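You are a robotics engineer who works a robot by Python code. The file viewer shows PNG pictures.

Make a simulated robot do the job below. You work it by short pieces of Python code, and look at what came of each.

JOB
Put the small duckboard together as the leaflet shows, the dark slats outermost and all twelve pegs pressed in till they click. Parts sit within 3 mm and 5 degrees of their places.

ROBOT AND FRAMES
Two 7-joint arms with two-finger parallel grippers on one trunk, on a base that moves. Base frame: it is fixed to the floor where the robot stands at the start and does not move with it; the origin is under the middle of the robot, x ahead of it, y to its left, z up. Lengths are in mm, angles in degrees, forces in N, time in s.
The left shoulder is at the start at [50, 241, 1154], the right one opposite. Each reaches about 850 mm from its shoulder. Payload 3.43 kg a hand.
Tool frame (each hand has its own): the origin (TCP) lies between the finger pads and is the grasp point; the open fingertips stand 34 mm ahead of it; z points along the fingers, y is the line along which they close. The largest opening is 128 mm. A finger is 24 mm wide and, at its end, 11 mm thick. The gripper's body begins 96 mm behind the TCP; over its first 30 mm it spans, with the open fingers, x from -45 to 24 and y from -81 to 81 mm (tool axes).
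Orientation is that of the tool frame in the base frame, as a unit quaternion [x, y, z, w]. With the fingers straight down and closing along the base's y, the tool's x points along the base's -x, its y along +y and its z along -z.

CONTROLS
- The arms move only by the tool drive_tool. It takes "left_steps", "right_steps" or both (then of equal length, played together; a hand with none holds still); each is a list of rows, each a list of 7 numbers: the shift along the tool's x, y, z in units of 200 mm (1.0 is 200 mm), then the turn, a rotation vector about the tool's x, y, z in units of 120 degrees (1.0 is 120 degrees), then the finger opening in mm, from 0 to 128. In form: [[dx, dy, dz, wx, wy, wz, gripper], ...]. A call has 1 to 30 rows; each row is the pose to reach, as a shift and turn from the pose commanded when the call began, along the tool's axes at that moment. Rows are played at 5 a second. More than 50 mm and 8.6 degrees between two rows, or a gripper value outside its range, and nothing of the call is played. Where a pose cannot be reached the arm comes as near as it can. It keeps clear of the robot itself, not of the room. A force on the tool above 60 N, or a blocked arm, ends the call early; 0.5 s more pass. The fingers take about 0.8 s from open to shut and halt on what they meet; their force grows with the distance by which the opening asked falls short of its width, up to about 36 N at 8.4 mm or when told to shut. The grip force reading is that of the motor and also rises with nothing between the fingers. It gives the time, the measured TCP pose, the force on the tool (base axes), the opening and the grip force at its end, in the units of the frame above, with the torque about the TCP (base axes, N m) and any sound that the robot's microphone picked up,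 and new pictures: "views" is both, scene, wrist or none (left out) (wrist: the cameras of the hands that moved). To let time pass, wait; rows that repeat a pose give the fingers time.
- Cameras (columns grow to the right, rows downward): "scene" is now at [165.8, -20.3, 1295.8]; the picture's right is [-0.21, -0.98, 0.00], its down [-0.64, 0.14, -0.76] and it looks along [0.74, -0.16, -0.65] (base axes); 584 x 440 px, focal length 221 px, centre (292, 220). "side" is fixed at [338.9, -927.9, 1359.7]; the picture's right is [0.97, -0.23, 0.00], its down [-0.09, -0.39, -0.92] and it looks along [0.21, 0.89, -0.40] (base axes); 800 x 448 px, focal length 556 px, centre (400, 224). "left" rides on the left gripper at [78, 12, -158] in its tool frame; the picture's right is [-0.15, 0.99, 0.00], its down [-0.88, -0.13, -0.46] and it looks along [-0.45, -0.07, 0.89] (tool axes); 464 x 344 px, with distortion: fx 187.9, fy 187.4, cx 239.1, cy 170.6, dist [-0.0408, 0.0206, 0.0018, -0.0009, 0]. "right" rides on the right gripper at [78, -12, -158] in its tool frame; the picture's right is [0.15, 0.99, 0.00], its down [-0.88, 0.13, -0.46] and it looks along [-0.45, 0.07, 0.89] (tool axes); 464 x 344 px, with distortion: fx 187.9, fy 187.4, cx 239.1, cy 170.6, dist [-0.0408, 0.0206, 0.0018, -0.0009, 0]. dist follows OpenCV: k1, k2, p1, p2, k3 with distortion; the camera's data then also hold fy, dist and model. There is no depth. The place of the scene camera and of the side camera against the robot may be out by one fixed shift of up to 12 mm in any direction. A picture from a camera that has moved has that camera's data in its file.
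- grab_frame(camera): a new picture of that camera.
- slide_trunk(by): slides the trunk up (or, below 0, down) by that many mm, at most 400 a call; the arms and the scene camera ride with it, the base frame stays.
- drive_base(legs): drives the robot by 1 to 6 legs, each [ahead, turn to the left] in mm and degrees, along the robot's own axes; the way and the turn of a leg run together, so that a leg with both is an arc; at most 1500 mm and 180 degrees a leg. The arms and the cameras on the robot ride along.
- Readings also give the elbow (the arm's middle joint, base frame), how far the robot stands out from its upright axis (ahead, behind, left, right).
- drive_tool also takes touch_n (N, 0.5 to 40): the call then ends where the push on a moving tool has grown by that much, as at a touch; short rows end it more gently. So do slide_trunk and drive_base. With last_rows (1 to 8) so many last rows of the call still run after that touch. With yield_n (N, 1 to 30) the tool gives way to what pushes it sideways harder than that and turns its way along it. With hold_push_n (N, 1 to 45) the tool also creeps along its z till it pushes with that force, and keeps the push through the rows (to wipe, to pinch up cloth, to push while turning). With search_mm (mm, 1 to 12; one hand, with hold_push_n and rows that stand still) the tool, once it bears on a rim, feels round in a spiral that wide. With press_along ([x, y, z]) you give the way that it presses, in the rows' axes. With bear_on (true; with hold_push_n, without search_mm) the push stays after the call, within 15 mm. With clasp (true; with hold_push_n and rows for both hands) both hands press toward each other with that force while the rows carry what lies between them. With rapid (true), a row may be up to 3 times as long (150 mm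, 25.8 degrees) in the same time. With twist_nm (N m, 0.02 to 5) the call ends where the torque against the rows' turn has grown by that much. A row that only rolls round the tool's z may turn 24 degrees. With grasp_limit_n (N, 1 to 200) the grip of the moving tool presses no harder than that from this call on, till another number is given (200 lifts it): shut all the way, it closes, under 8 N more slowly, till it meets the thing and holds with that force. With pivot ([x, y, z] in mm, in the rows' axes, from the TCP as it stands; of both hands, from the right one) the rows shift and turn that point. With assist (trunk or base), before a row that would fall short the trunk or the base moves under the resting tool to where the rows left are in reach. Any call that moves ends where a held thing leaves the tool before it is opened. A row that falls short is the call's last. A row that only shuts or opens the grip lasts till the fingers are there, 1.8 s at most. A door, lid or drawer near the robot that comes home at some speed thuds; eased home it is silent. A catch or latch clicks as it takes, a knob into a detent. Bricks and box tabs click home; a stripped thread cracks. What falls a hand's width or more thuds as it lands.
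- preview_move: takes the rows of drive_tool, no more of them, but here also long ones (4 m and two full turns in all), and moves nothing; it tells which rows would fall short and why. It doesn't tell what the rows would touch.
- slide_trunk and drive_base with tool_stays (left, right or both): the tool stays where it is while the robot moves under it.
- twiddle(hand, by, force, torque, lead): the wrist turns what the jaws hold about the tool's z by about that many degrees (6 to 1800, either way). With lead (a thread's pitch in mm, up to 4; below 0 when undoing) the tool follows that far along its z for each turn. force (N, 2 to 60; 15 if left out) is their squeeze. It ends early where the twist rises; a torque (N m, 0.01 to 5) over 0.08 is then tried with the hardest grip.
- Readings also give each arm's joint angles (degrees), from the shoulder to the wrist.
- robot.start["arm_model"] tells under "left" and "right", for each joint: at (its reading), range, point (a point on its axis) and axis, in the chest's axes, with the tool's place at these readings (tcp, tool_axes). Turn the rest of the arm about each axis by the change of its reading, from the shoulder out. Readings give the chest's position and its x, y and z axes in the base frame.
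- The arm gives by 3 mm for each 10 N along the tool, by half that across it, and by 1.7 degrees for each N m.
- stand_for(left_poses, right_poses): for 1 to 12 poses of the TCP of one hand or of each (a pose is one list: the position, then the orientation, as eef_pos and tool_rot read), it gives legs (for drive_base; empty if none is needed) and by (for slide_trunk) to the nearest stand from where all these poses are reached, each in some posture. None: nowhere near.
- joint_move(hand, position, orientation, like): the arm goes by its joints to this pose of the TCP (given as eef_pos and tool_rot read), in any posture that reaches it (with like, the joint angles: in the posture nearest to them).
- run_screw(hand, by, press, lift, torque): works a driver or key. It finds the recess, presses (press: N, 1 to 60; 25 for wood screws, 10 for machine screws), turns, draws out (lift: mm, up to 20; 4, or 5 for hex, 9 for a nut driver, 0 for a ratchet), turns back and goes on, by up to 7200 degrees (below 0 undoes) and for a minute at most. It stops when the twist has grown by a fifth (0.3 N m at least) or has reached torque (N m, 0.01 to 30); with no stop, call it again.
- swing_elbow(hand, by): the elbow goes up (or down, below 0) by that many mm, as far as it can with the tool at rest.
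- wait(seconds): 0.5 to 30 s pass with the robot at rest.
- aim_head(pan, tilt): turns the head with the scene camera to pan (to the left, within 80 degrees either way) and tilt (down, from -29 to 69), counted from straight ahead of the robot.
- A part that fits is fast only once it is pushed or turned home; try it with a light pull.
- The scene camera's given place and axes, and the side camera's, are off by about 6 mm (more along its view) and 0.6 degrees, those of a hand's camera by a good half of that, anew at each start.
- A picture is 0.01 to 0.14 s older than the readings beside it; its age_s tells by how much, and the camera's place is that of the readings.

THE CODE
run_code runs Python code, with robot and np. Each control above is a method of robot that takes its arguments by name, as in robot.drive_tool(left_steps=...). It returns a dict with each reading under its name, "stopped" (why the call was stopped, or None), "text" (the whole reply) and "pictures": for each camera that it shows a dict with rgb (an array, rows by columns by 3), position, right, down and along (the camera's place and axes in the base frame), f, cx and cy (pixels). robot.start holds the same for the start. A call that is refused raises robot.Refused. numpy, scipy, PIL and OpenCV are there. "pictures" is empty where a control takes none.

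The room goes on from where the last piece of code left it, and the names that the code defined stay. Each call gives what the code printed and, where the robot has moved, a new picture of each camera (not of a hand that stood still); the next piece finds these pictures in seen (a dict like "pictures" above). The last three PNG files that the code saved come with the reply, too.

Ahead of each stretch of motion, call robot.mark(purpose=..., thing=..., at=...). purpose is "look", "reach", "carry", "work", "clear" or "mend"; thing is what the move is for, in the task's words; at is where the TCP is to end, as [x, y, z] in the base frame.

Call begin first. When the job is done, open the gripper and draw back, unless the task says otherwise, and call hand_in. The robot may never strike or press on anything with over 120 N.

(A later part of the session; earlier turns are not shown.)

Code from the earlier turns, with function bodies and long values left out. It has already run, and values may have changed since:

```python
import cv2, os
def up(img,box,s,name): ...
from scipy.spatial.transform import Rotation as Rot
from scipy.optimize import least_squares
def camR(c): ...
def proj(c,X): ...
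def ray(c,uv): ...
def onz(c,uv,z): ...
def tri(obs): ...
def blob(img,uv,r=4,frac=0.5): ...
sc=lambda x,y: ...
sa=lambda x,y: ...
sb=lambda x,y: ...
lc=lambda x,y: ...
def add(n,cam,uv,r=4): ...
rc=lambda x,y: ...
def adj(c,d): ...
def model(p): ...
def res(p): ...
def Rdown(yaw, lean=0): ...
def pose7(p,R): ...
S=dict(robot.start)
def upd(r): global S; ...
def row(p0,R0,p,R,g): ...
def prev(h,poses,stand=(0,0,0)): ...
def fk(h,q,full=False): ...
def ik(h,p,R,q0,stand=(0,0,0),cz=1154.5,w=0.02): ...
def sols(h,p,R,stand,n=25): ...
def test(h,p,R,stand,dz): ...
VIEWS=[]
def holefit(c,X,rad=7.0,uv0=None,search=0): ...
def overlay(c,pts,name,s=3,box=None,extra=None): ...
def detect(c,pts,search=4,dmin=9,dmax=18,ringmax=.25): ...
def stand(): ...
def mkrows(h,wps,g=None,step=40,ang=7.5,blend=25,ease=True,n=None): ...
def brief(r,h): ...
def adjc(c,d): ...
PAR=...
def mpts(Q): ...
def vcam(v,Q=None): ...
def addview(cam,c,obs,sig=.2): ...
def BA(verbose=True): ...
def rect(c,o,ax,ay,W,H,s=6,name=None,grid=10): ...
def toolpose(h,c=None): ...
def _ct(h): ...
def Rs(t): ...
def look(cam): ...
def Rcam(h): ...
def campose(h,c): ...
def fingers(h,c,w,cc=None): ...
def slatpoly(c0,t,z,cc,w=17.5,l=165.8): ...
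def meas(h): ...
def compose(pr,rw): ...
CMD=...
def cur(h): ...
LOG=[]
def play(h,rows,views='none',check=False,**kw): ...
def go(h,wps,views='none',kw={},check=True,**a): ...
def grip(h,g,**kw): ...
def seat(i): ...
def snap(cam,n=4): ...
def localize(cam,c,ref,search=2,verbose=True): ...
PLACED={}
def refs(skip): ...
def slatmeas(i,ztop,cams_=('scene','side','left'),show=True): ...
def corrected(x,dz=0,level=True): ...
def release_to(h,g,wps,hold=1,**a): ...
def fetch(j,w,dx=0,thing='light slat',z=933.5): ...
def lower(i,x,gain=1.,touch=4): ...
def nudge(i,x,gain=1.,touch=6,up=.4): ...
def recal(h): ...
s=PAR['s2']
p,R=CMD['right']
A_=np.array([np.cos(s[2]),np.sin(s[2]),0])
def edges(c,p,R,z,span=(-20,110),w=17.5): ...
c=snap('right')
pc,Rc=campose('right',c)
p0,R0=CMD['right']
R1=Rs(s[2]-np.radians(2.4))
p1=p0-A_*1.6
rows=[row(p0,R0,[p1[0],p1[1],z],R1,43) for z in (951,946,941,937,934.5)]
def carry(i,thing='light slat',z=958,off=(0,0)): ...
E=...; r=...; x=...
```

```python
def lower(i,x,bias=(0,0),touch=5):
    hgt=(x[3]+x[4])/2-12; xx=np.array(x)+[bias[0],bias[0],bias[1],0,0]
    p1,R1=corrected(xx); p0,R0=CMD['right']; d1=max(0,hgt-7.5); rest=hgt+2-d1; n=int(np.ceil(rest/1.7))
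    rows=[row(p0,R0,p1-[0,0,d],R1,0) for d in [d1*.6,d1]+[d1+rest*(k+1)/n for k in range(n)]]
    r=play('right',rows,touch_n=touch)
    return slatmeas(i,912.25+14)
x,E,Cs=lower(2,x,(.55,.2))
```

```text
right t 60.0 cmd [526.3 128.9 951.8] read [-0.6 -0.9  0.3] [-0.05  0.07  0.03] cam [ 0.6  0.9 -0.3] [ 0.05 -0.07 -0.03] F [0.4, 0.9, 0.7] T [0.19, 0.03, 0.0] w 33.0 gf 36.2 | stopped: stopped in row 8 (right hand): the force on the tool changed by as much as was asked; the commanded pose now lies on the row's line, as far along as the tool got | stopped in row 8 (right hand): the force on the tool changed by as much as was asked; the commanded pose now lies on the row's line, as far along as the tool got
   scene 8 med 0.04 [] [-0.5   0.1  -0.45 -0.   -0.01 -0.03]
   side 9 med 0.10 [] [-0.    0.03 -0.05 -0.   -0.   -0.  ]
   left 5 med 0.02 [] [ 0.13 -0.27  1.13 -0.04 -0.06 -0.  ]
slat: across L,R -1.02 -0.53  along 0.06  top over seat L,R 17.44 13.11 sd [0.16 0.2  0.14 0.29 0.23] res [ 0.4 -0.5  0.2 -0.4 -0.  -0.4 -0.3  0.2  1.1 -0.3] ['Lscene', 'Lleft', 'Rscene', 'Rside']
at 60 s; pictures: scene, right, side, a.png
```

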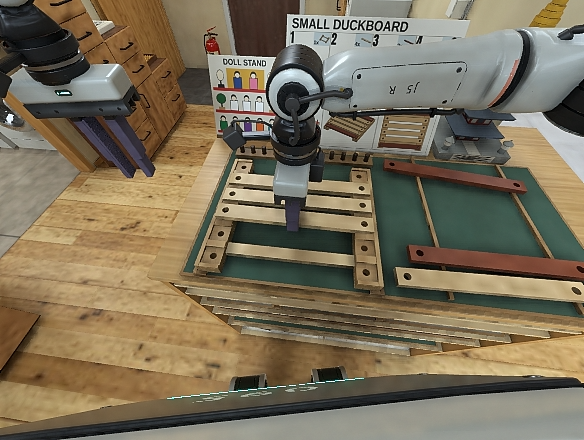

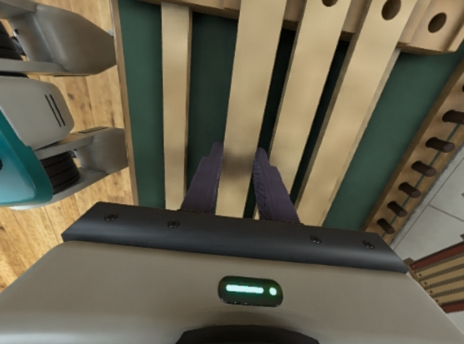

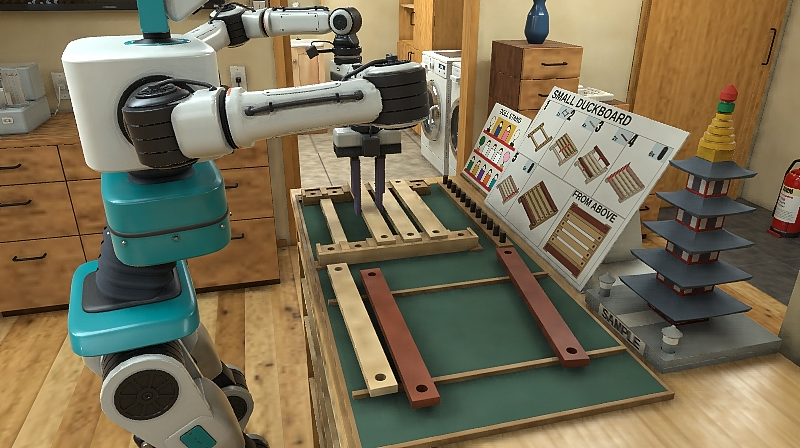

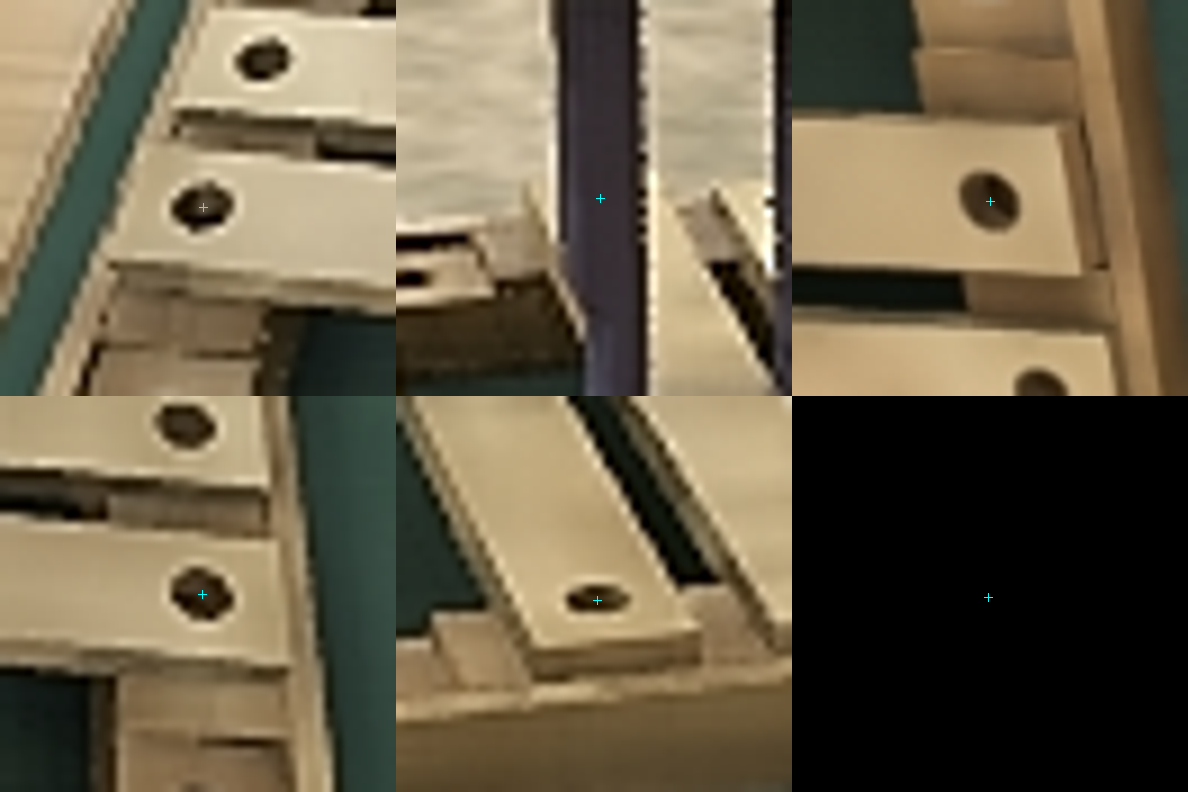

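```python
def nudge(i,x,gain=1.,touch=7,up=.4):
    xx=np.array(x); xx[:3]*=gain; p1,R1=corrected(xx,level=False); p0,R0=CMD['right']
    rest=(x[3]+x[4])/2-12+2; n=int(np.ceil(rest/1.5))
    rows=[row(p0,R0,p1+[0,0,dz],R1,0) for dz in [up,0]+[-rest*(k+1)/n for k in range(n)]]
    r=play('right',rows,touch_n=touch)
    return slatmeas(i,912.25+14)
x,E,Cs=nudge(2,x,1.25)
```

```text
right t 61.5 cmd [527.3 128.8 946.5] read [ 1.2 -0.1  3.2] [-0.7  -0.09 -0.18] cam [-0.6 -0.6  1.8] [-0.77 -0.02 -0.14] F [-0.3, 0.5, 4.6] T [-0.19, 0.07, 0.11] w 33.0 gf 35.7
   scene 8 med 0.05 [] [-0.25 -0.03 -0.39  0.01  0.01 -0.03]
   side 9 med 0.12 [] [ 0.03  0.04 -0.08 -0.   -0.   -0.  ]
   left 5 med 0.04 [] [ 0.31 -0.03  1.04 -0.07 -0.04 -0.02]
slat: across L,R 0.56 -0.35  along -0.69  top over seat L,R 12.08 11.92 sd [0.17 0.19 0.14 0.3  0.23] res [-0.7  0.4 -0.   0.3  0.5  0.1  0.1  0.  -0.6 -0.7] ['Lscene', 'Lleft', 'Rscene', 'Rside']
at 61 s; pictures: scene, right, side, a.png
```

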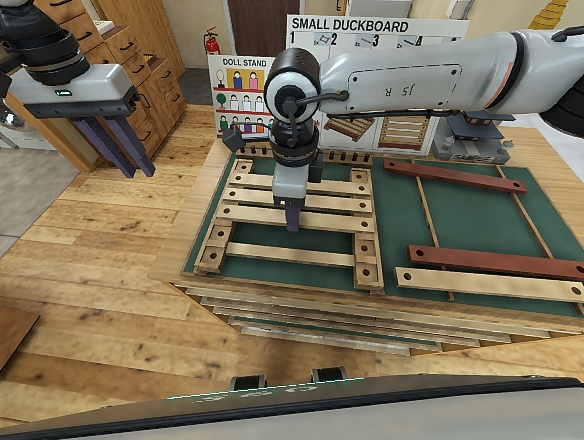

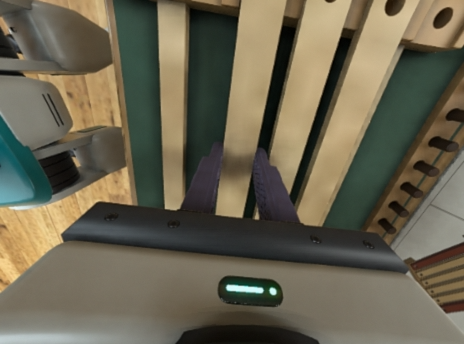

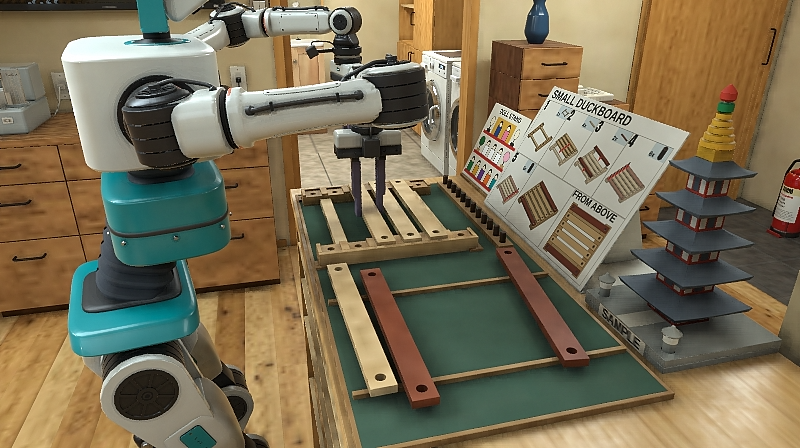

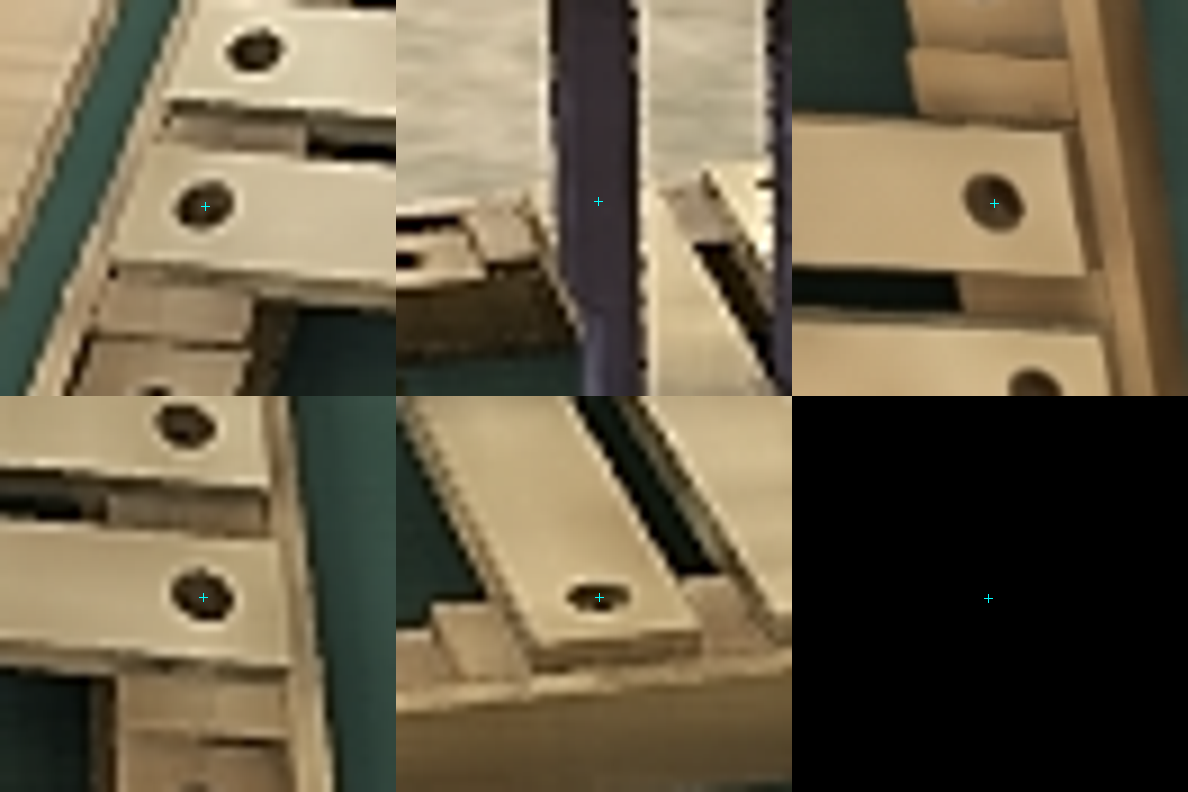

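```python
PLACED[2]=E
def resync(h,pos=False):
    L=[l for l in LOG if l[0]==h][-1]; CMD[h]=((L[2][0]+L[3][0])/2 if pos else CMD[h][0],Rot.from_matrix([L[2][1],L[3][1]]).mean().as_matrix())
s=PAR['s0']; p,R=CMD['right']; A_=np.array([np.cos(s[2]),np.sin(s[2]),0])
robot.mark(purpose='clear',thing='light slat',at=[p[0],p[1],990])
grip('right',39); resync('right'); p,R=CMD['right']
c0=np.array([s[0],s[1],0])-A_*1.5; R1=Rs(s[2]-np.radians(.5))
robot.mark(purpose='reach',thing='light slat',at=[c0[0],c0[1],935])
rows=mkrows('right',[([p[0],p[1],990],R,39),(c0+[0,0,990],R1,39),(c0+[0,0,958],R1,39)],step=38,blend=18)+[row(p,R,c0+[0,0,z],R1,39) for z in(955,953)]
r=play('right',rows,check=True)
c=snap('right'); pc,Rc=campose('right',c); edges(adjc(c,PAR['c_right']),pc,Rc,910.3,(25,120))
up(c['rgb'],(150,0,330,220),5,'a.png')
```

```text
right t 62.6 cmd [527.3 128.8 946.5] read [ 1.4 -0.2  3.1] [-0.7  -0.09 -0.18] cam [-0.4 -0.6  1.7] [-0.77 -0.01 -0.16] F [-0.7, -0.3, -0.3] T [0.0, -0.02, 0.0] w 39.0 gf 0.0 | left_mean force: [0.2, 0.27, 0.1] | right_mean force: [-0.37, 0.44, 0.27]
right t 66.1 cmd [ 437.5 -239.5  953. ] read [ 0.1  0.2 -1.6] [ 0.16  0.33 -0.19] cam [ 0.2  2.4 -3.6] [ 0.13  0.25 -0.02] F [-0.3, 0.7, 0.1] T [0.02, 0.01, -0.02] w 39.0 gf 0.0
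  b 25 rise [-53.9 -15.7  30.1  32.8] fall [-73.3 -43.5 -32.5  18.5  66.7]
  b 44 rise [-53.8 -16.1  30.3  33.2] fall [-42.5 -32.3  18.7  66.8]
  b 63 rise [-54.1 -44.5 -37.6 -16.   30.7  33.4] fall [-51.9 -41.7 -31.7  18.3  66.9]
  b 82 rise [-52.8 -51.7 -43.9 -36.7 -16.4  31.2  33.8] fall [-41.1 -31.5  18.   67.6]
  b 101 rise [-65.6 -63.9 -43.4 -36.8 -16.5  31.5  34. ] fall [-74.3 -73.  -53.8 -41.  -39.2 -31.5  17.9  67.9]
  b 120 rise [-48.5 -43.6 -36.4 -16.5  32.   34.4] fall [-72.6 -40.7 -38.5 -30.9  17.7  68.2]
at 66 s; pictures: scene, right, side, a.png
```

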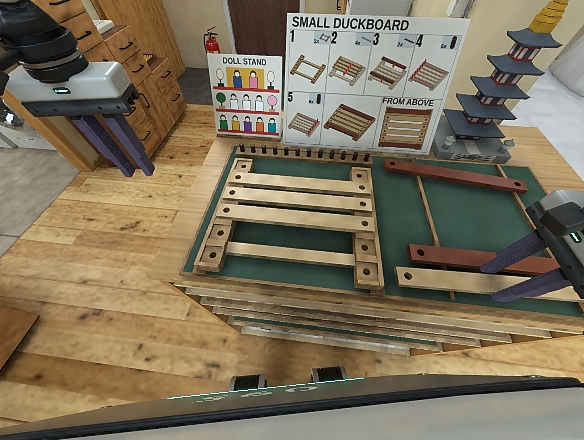

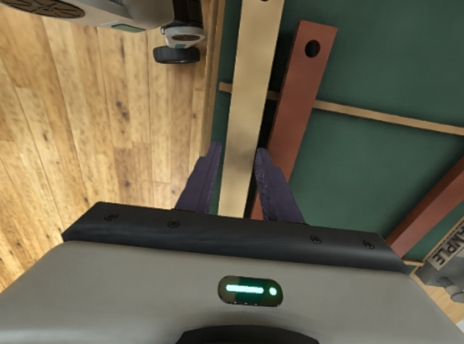

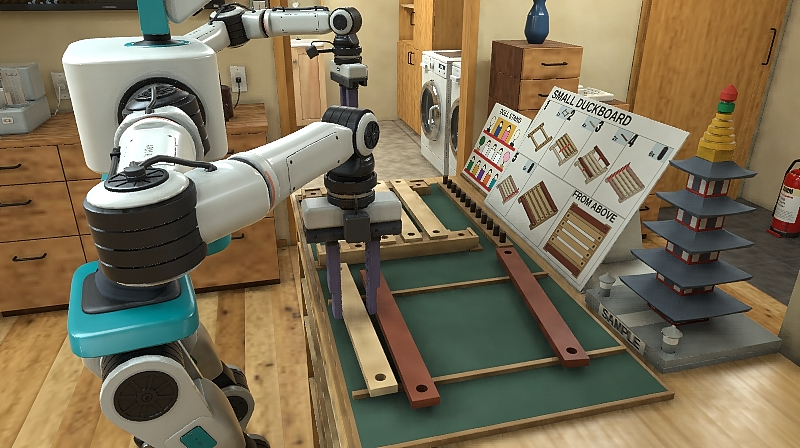

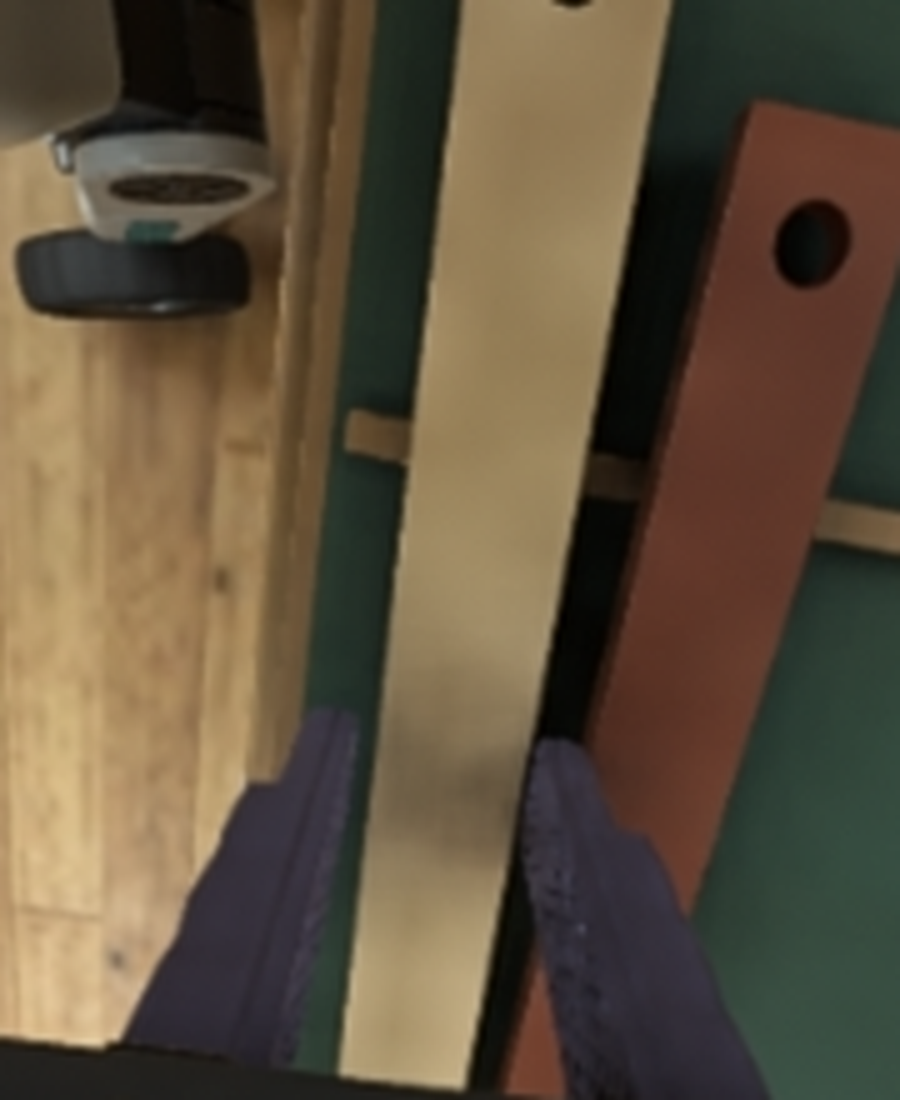

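```python
p0,R0=CMD['right']; p1=p0+A_*.8
rows=[row(p0,R0,[p1[0],p1[1]-1,z],R0,39) for z in (951.5,949,946,942,938,936)]
r=play('right',rows,touch_n=5)
if not r['stopped']:
    r=grip('right',0)
    if 30<r['right_width']<36:
        carry(1,z=957,off=(.3,-.8)); x,E,Cs=slatmeas(1,912.25+21)
```

```text
right t 67.7 cmd [ 438.3 -240.5  936. ] read [ 3.4  0.4 -0.9] [ 0.16  0.16 -0.19] cam [ 2.2  0.4 -1.3] [ 0.03  0.23 -0.16] F [-0.4, 0.0, -0.1] T [0.01, 0.01, 0.01] w 39.0 gf 0.0
right t 68.5 cmd [ 438.3 -240.5  936. ] read [ 3.2  0.4 -0.9] [ 0.16  0.16 -0.19] cam [ 1.9  0.4 -1.2] [ 0.05  0.23 -0.14] F [-0.1, 0.7, 0.2] T [-0.02, 0.05, 0.01] w 33.1 gf 35.9 | left_mean force: [-0.01, -0.07, -0.03] | right_mean force: [0.27, 0.06, 0.41]
right t 72.2 cmd [477.5 129.3 957. ] read [ 1.2 -0.9  1.6] [0.4  0.08 0.31] cam [ 2.7 -2.  -0.1] [0.28 0.   0.26] F [0.4, -0.2, -0.8] T [-0.03, -0.05, 0.0] w 33.1 gf 36.2
   scene 8 med 0.10 [('R3', 0.4)] [-0.54  0.29 -0.58  0.02  0.    0.03]
   side 9 med 0.15 [('L3', 0.6), ('R3', 0.6)] [-0.39  0.03 -0.01 -0.    0.   -0.  ]
   left 5 med 0.06 [('L3', 0.7)] [ 0.27 -0.28  0.8  -0.06 -0.05 -0.04]
slat: across L,R 0.01 3.61  along 0.35  top over seat L,R 20.99 20.18 sd [0.14 0.26 0.13 0.28 0.25] res [ 0.6 -1.2  0.4 -0.8  0.1 -2.1 -1.4  0.9 -0.  -0.3] ['Lscene', 'Lleft', 'Rscene', 'Rside']
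at 72 s; pictures: scene, right, side, a.png
```

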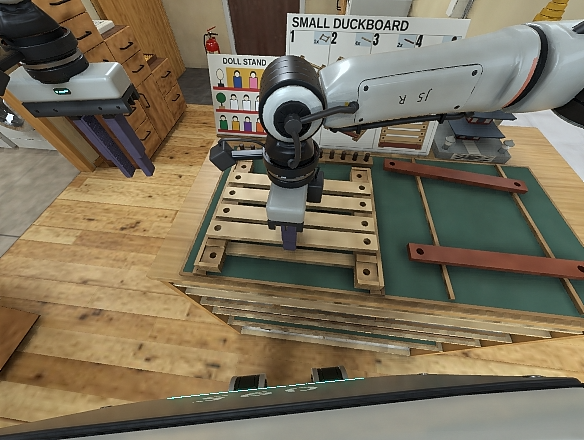

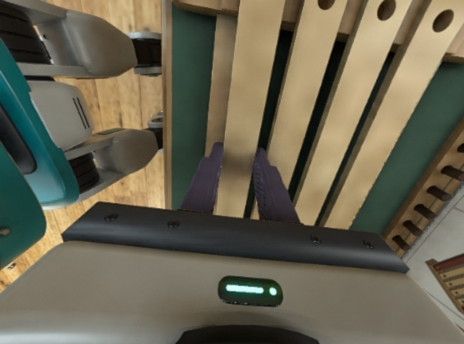

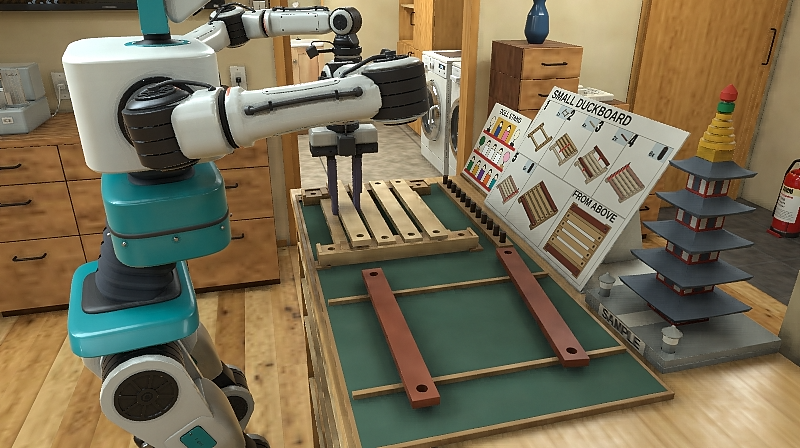

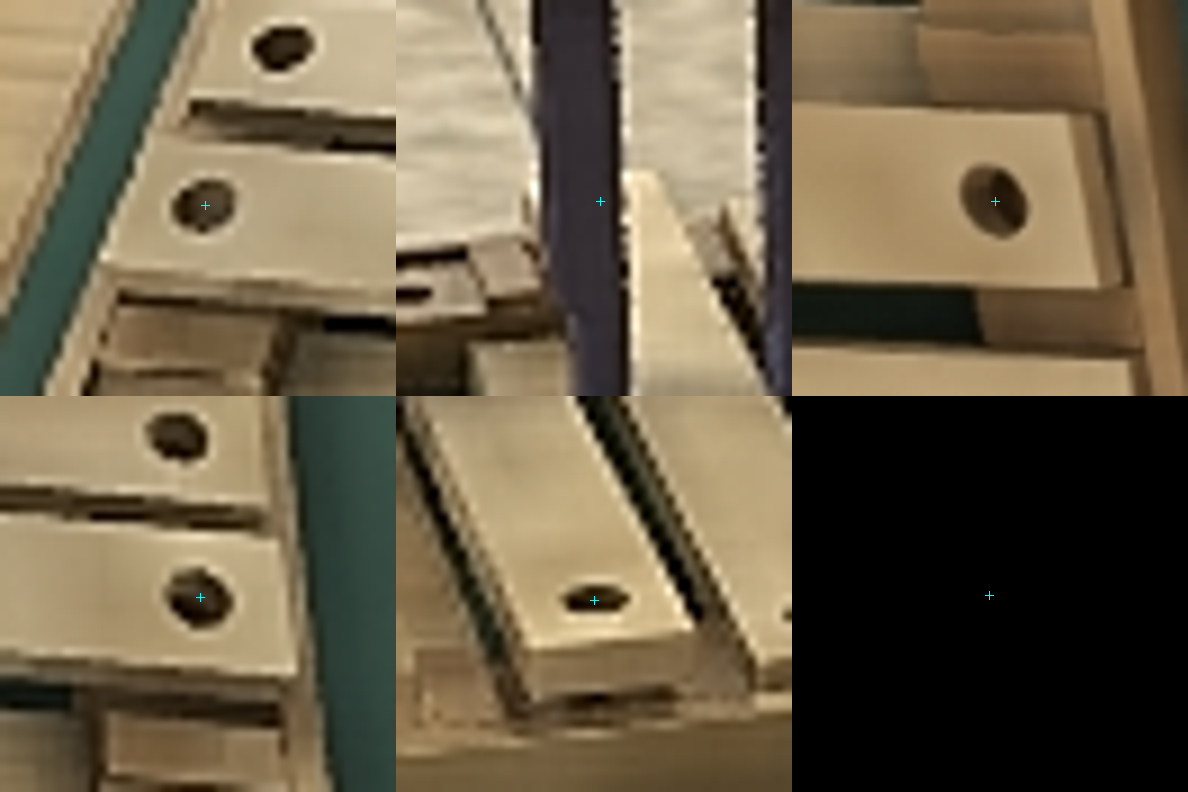

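```python
_loc=localize
def localize(cam,c,ref,search=2,verbose=True):
    if cam=='side': return adjc(c,PAR['c_side']),{}
    return _loc(cam,c,ref,search,verbose)
def refresh(which):
    for i in which:
        x_,E_,_=slatmeas(i,912.25+12,show=False); PLACED[i]=E_
PLACED[1]=None
refresh([3,2,4])
del PLACED[1]
x,E,Cs=slatmeas(1,912.25+20.5)
```

```text
scene 6 med 0.11 [] [-0.01  0.24 -0.38  0.02  0.05 -0.02]
   left 4 med 0.04 [] [ 0.38 -0.06  0.81 -0.09 -0.04 -0.05]
slat: across L,R 0.63 0.89  along 0.28  top over seat L,R 12.08 11.80 sd [0.2  0.22 0.14 0.29 0.24] res [ 0.7 -0.7 -1.   0.1  0.2 -0.2 -0.1 -1.1 -0.6  0.5  0.  -0.1] ['Lscene', 'Lside', 'Lleft', 'Rscene', 'Rside']
   scene 6 med 0.05 [] [-0.51  0.16 -0.58  0.02  0.    0.03]
   left 4 med 0.02 [] [ 0.37 -0.3   0.78 -0.06 -0.05 -0.03]
slat: across L,R 0.31 0.06  along -0.57  top over seat L,R 12.19 11.83 sd [0.17 0.19 0.14 0.31 0.23] res [ 0.8 -0.8  0.1 -0.6 -0.4  0.4  0.2 -0.3  0.1 -0.1] ['Lscene', 'Lleft', 'Rscene', 'Rside']
   scene 6 med 0.07 [] [-0.3   0.35 -0.45 -0.01  0.02 -0.01]
   left 4 med 0.04 [] [ 0.34 -0.48  0.78 -0.03 -0.05 -0.03]
slat: across L,R -0.37 -0.27  along -0.62  top over seat L,R 11.90 11.95 sd [0.24 0.24 0.14 0.29 0.26] res [-0.1  0.5 -0.1 -0.2  0.   0.3  0.2 -1.5 -0.7  0.8 -0.  -0. ] ['Lscene', 'Lside', 'Lleft', 'Rscene', 'Rside']
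   scene 8 med 0.08 [] [-0.61  0.14 -0.5   0.02 -0.01  0.02]
   left 5 med 0.03 [] [ 0.37 -0.46  0.76 -0.03 -0.05 -0.03]
slat: across L,R 0.03 4.00  along 0.32  top over seat L,R 20.95 20.11 sd [0.13 0.29 0.13 0.26 0.26] res [ 0.4 -0.5  0.2 -0.4 -0.1 -2.8 -1.7  0.9  0.1 -0.1] ['Lscene', 'Lleft', 'Rscene', 'Rside']
at 72 s; pictures: a.png
```

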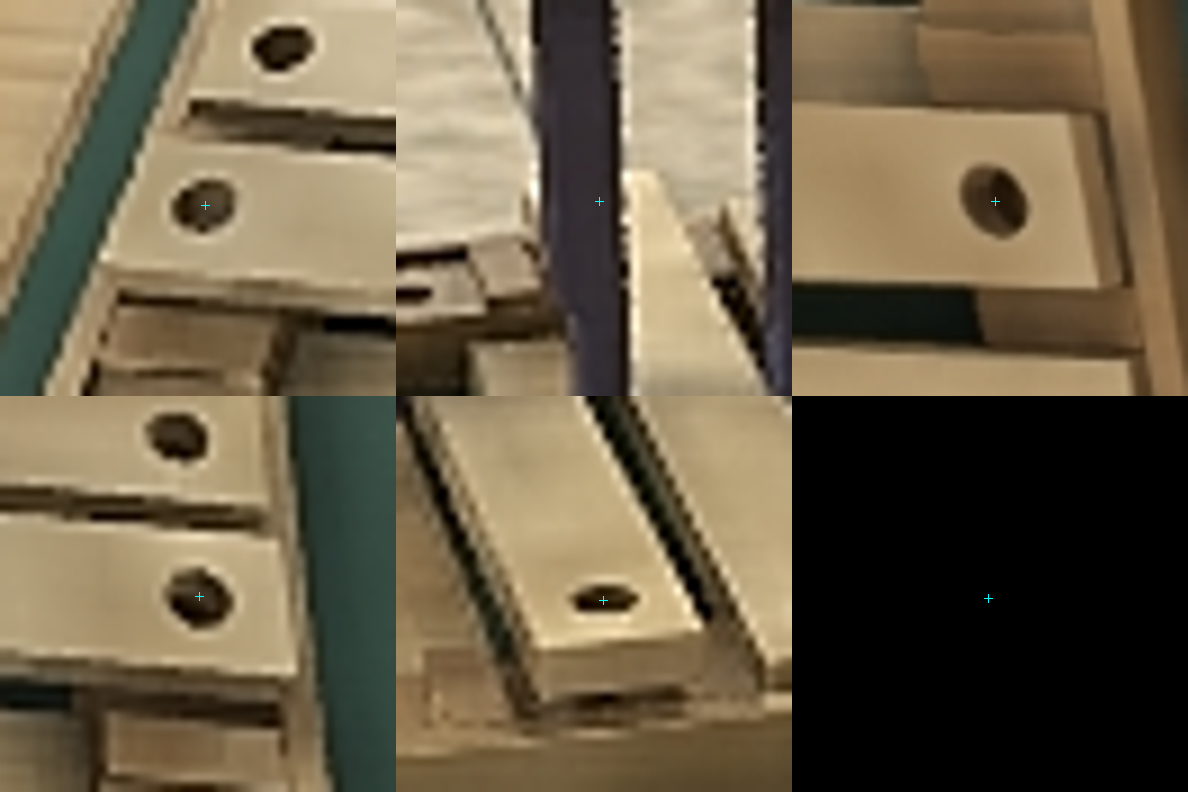

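```python
x[1]=3.8
x,E,Cs=lower(1,x,(0.1,0))
```

```text
right t 74.0 cmd [476.2 129.1 953.8] read [-0.8 -0.3  1.2] [0.12 0.01 0.01] cam [ 0.8  0.3 -1.2] [-0.12 -0.01 -0.01] F [0.3, 0.2, 0.0] T [-0.13, 0.02, 0.04] w 33.1 gf 35.5 | stopped: stopped in row 6 (right hand): the force on the tool changed by as much as was asked; the commanded pose now lies on the row's line, as far along as the tool got | stopped in row 6 (right hand): the force on the tool changed by as much as was asked; the commanded pose now lies on the row's line, as far along as the tool got
   scene 8 med 0.09 [] [-0.61  0.24 -0.51  0.01 -0.02  0.02]
   left 5 med 0.04 [] [ 0.34 -0.47  0.74 -0.03 -0.06 -0.03]
slat: across L,R -0.74 -1.33  along 0.77  top over seat L,R 17.14 16.93 sd [0.13 0.18 0.13 0.26 0.22] res [-0.1 -0.4  0.3 -0.2  0.5  0.   0.1  0.2  1.   1. ] ['Lscene', 'Lleft', 'Rscene', 'Rside']
at 74 s; pictures: scene, right, side, a.png
```

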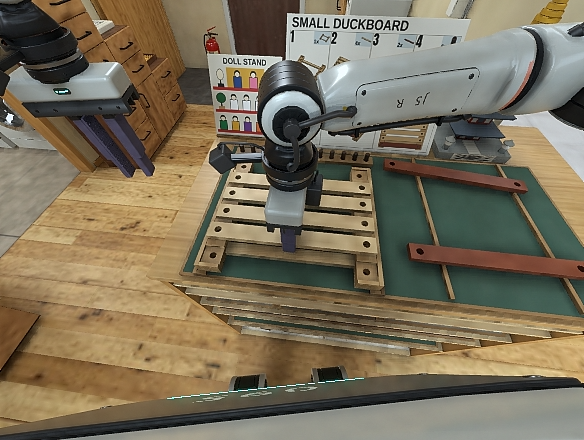

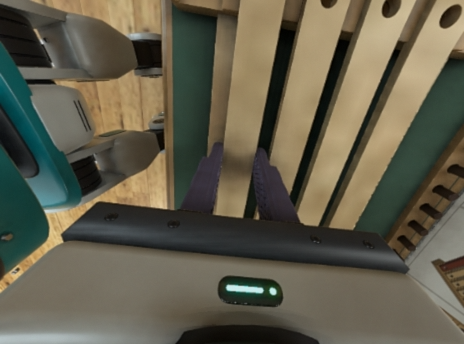

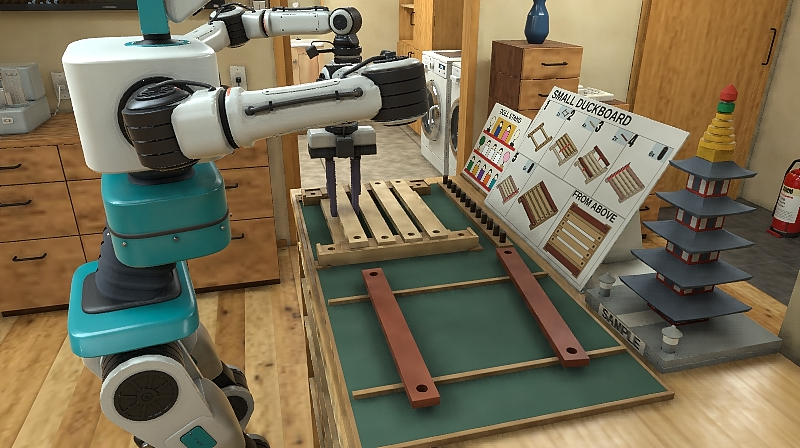

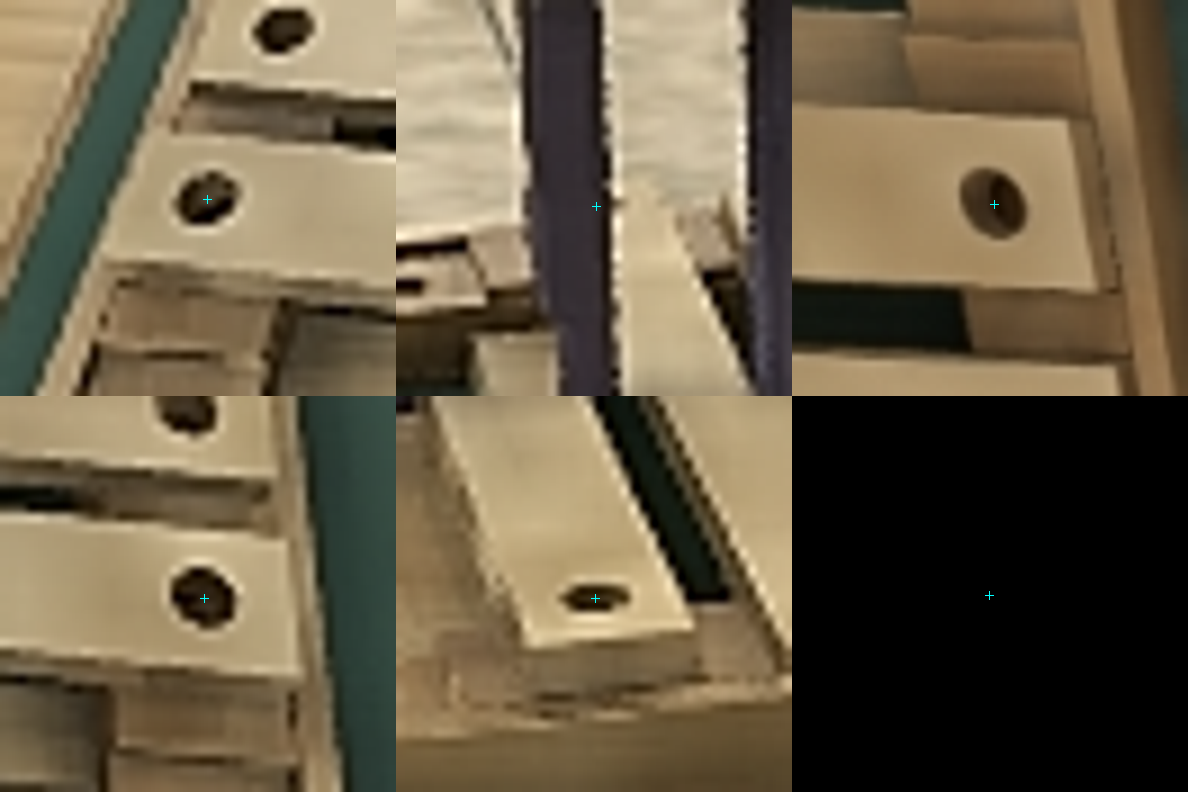

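```python
x,E,Cs=nudge(1,x,1.1)
```

```text
right t 75.5 cmd [477.3 128.3 946.8] read [ 0.5 -0.4  2.7] [ 0.04 -0.07  0.05] cam [ 0.7 -0.6  0.8] [ 0.03 -0.14 -0.07] F [-1.2, 1.1, 2.2] T [-0.32, 0.04, 0.07] w 32.6 gf 36.1
   scene 7 med 0.08 [] [-0.48  0.34 -0.52 -0.02 -0.    0.02]
   left 5 med 0.03 [] [ 0.31 -0.64  0.76 -0.   -0.07 -0.02]
slat: across L,R 0.60 0.54  along -0.41  top over seat L,R 11.98 11.90 sd [0.13 0.2  0.13 0.27 0.23] res [-0.1  0.1 -0.1  0.1 -0.1 -0.9 -0.7  0.3 -0.7 -0.7] ['Lscene', 'Lleft', 'Rscene', 'Rside']
at 76 s; pictures: scene, right, side, a.png
```

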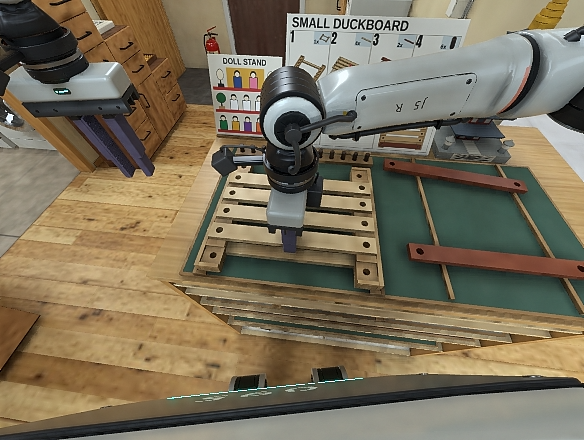

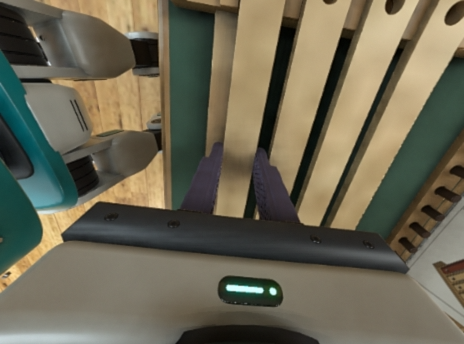

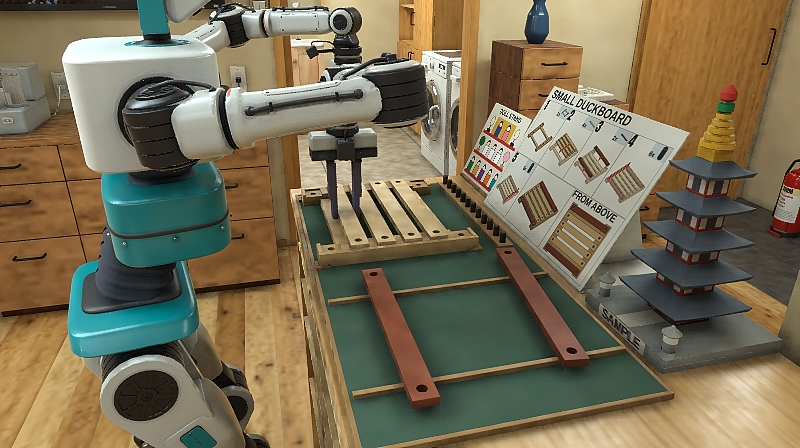

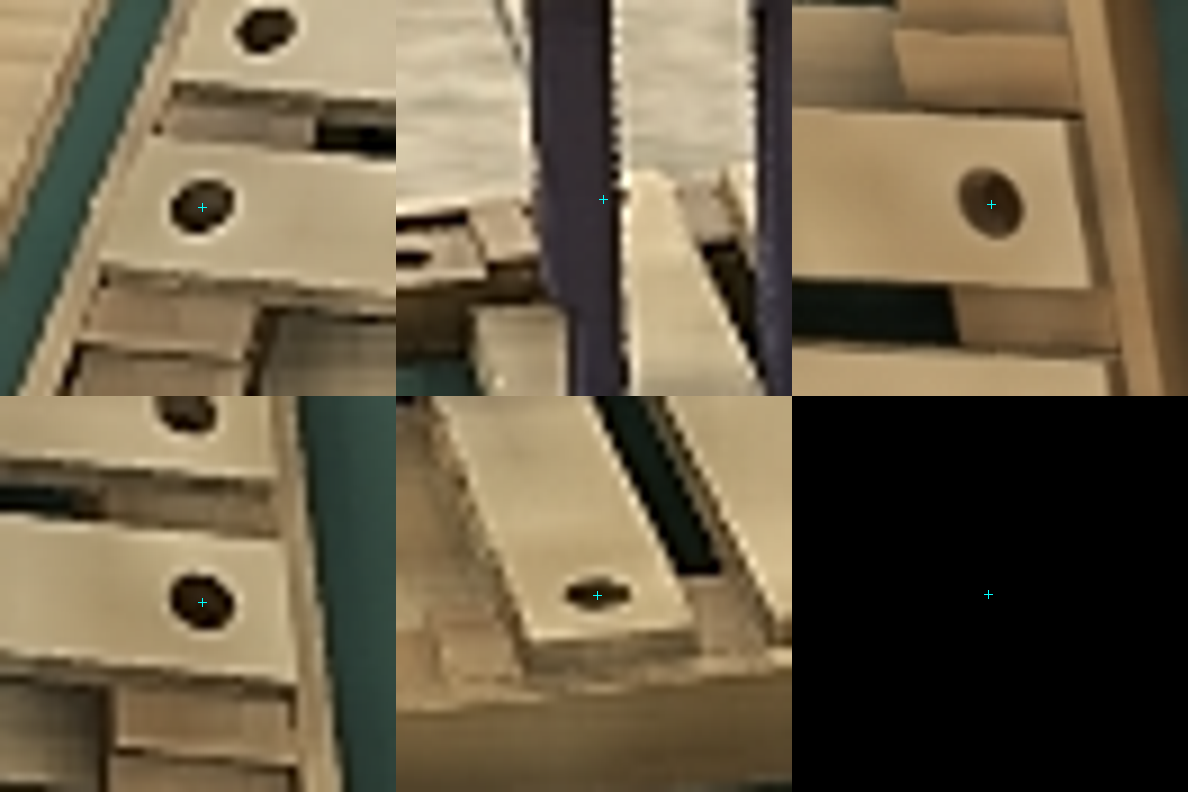

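```python
PLACED[1]=E
cs,_=localize('scene',snap('scene'),refs([])); cd=adjc(snap('side'),PAR['c_side'])
pts=mpts(PAR)
for j in(1,5):
    ob=[]
    for n in(f'SL{j}',f'SR{j}'):
        for c in(cs,cd):
            f=holefit(c,pts[n],7,search=2)
            if f: ob.append((n,c,f[0])); print(n,onz(c,f[0],910.3)[0]-pts[n],round(f[1],1))
    def f_(v):
        B=np.array([-np.sin(v[2]),np.cos(v[2]),0]); c0=np.array([v[0],v[1],910.3])
        return np.concatenate([proj(c,c0+B*146.55*(1 if n[1]=='L' else -1))[0]-uv for n,c,uv in ob])
    s_=least_squares(f_,PAR[f's{j}']); print(j,s_.x*[1,1,57.3],s_.fun); PAR[f's{j}']=s_.x
cs2=vcam(VIEWS[6])
up(cs2['rgb'],(380,0,584,180),5,'a.png'); up(cd['rgb'],(560,70,800,380),3.5,'b.png')
```

```text
scene 11 med 0.09 [] [-0.42  0.29 -0.53 -0.01  0.01  0.01]
SL1 [ 2.5   0.16 -0.02] 14.0
SL1 [ 3.22  0.14 -0.02] 14.0
SR1 [ 0.27  0.28 -0.02] 13.8
1 [ 488.93 -271.2     0.44] [-0.03 -0.2  -0.16  0.02  0.01  0.08]
SL5 [ 0.11 -0.08 -0.02] 13.8
SL5 [-0.17 -0.39 -0.02] 13.5
SR5 [ 0.12 -0.08 -0.02] 13.5
SR5 [ 0.1   0.07 -0.02] 14.0
5 [ 721.64 -246.34   -6.99] [-0.    0.03  0.01 -0.09 -0.01  0.01  0.01  0.05]
at 76 s; pictures: a.png, b.png
```

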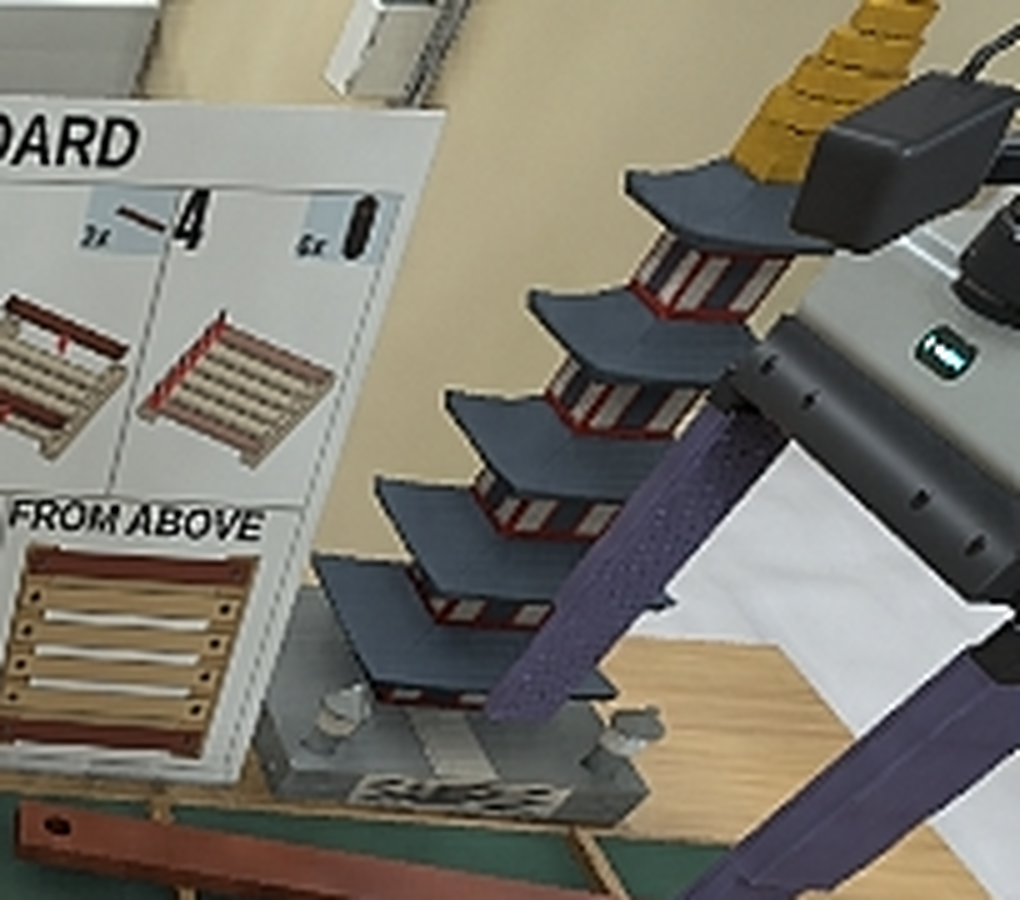

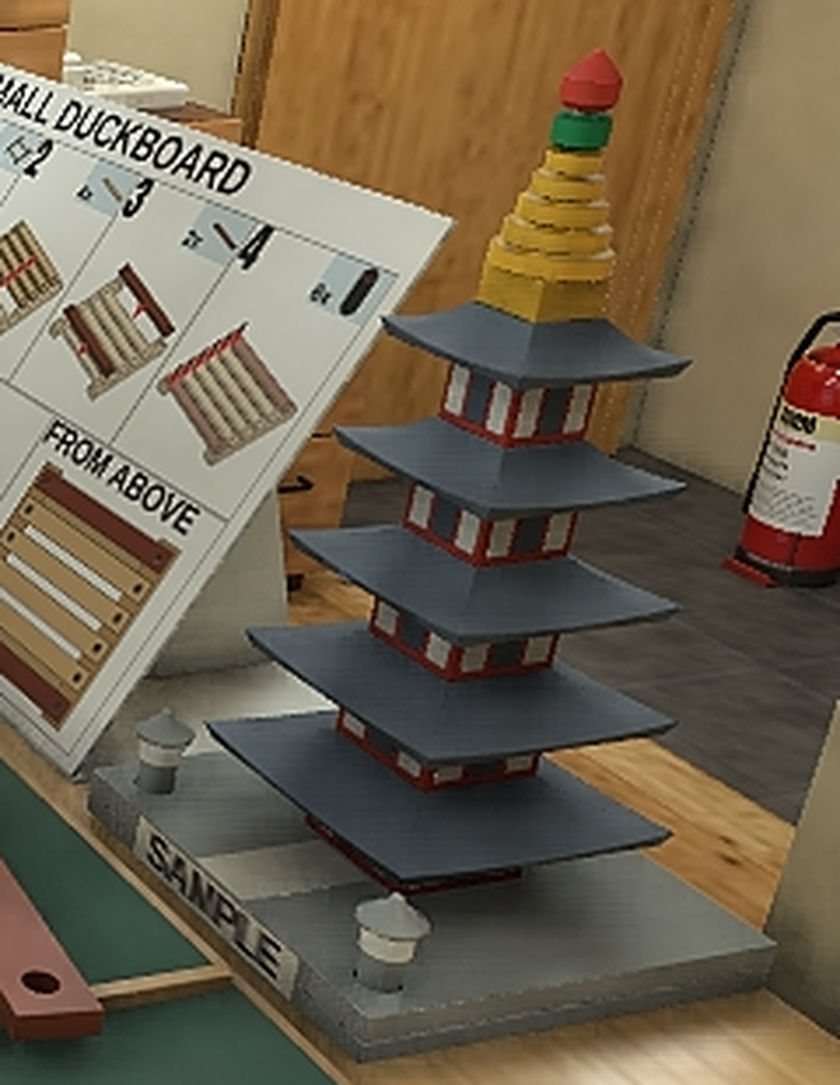

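```python
A=lambda x,y:(380+x/5,y/5); B=lambda x,y:(560+x/3.5,70+y/3.5)
for nm,a,b in [('roof1',(315,555),(207,722)),('roof3',(447,394),(290,533)),('roof5',(628,172),(383,318)),('leaf top',(443,112),(453,218)),('leaf bot',(240,780),(78,773))]:
    print(nm,tri([(cs2,A(*a)),(cd,B(*b))]))
def fetch(j,w,prev,thing,z=935.5):
    s=PAR[f's{j}']; p,R=CMD['right']; c=np.array([s[0],s[1],0])
    robot.mark(purpose='clear',thing=prev,at=[p[0],p[1],990])
    grip('right',39); resync('right'); p,R=CMD['right']
    robot.mark(purpose='reach',thing=thing,at=[c[0],c[1],z])
    return go('right',[([p[0],p[1],992],R,39),(c+[0,0,992],Rs(s[2]),w),(c+[0,0,z],Rs(s[2]),w)],step=38,blend=18)
r=fetch(1,50,'light slat','dark slat')
if not r['stopped']:
    r=grip('right',0)
    if 30<r['right_width']<36:
        carry(0,'dark slat',z=957,off=(0,-.8)); x,E,Cs=slatmeas(0,912.25+21)
```

```text
roof1 (array([ 886.75, -238.8 ,  948.6 ]), [array([-2.2, 12.6]), array([ 10.1, -17.1])])
roof3 (array([ 893.65, -253.57, 1039.62]), [array([-2.8,  9.8]), array([  6.1, -12.2])])
roof5 (array([ 900.02, -270.85, 1133.91]), [array([-2.8,  6.8]), array([ 3. , -7.5])])
leaf top (array([ 970.54, -214.73, 1146.29]), [array([ 0.1, -0.3]), array([-0.1,  0.3])])
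leaf bot (array([ 821.63, -221.  ,  887.43]), [array([ 0. , -0.2]), array([-0.2,  0.3])])
right t 76.3 cmd [477.3 128.3 946.8] read [ 1.7 -0.2 -0. ] [ 0.04 -0.07  0.05] cam [ 0.9 -0.5 -0.7] [ 0.03 -0.14 -0.01] F [-0.1, 0.1, -0.5] T [0.02, -0.03, -0.01] w 38.8 gf 0.1 | left_mean force: [-0.04, 0.09, -0.06] | right_mean force: [-0.9, 0.12, 1.6]
right t 79.9 cmd [ 488.9 -271.2  935.5] read [-1.8 -0.6  1.7] [-0.16  0.16 -0.12] cam [-1.7 -2.4  1.6] [-0.16  0.09 -0.1 ] F [-0.7, -0.8, 0.9] T [0.02, 0.01, -0.05] w 50.0 gf 0.1
right t 81.0 cmd [ 488.9 -271.2  935.5] read [-1.8 -0.6  1.7] [-0.16  0.16 -0.12] cam [-1.8 -2.4  1.6] [-0.17  0.07 -0.1 ] F [-0.4, 0.2, 0.0] T [0.0, 0.02, -0.04] w 33.2 gf 35.9 | left_mean force: [0.24, -0.08, -0.05] | right_mean force: [0.05, -0.12, -0.03]
right t 85.1 cmd [427.  128.4 957. ] read [ 0.2 -0.6  2.3] [-0.    0.16 -0.17] cam [ 0.4 -0.6  1. ] [-0.07  0.06 -0.25] F [1.0, 0.1, -1.2] T [0.02, -0.01, 0.03] w 33.2 gf 36.2
   scene 7 med 0.18 [] [ 0.2   1.41 -0.71 -0.08  0.06 -0.02]
   left 5 med 0.15 [] [ 0.04 -0.96  0.84 -0.05 -0.08  0.01]
slat: across L,R -0.06 -0.42  along 1.20  top over seat L,R 21.05 19.91 sd [0.12 0.22 0.14 0.27 0.23] res [ 1.5 -1.4  0.4 -0.9 -0.3 -1.5 -1.4  0.5  0.  -0.4] ['Lscene', 'Lleft', 'Rscene', 'Rside']
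at 85 s; pictures: scene, right, side, a.png
```

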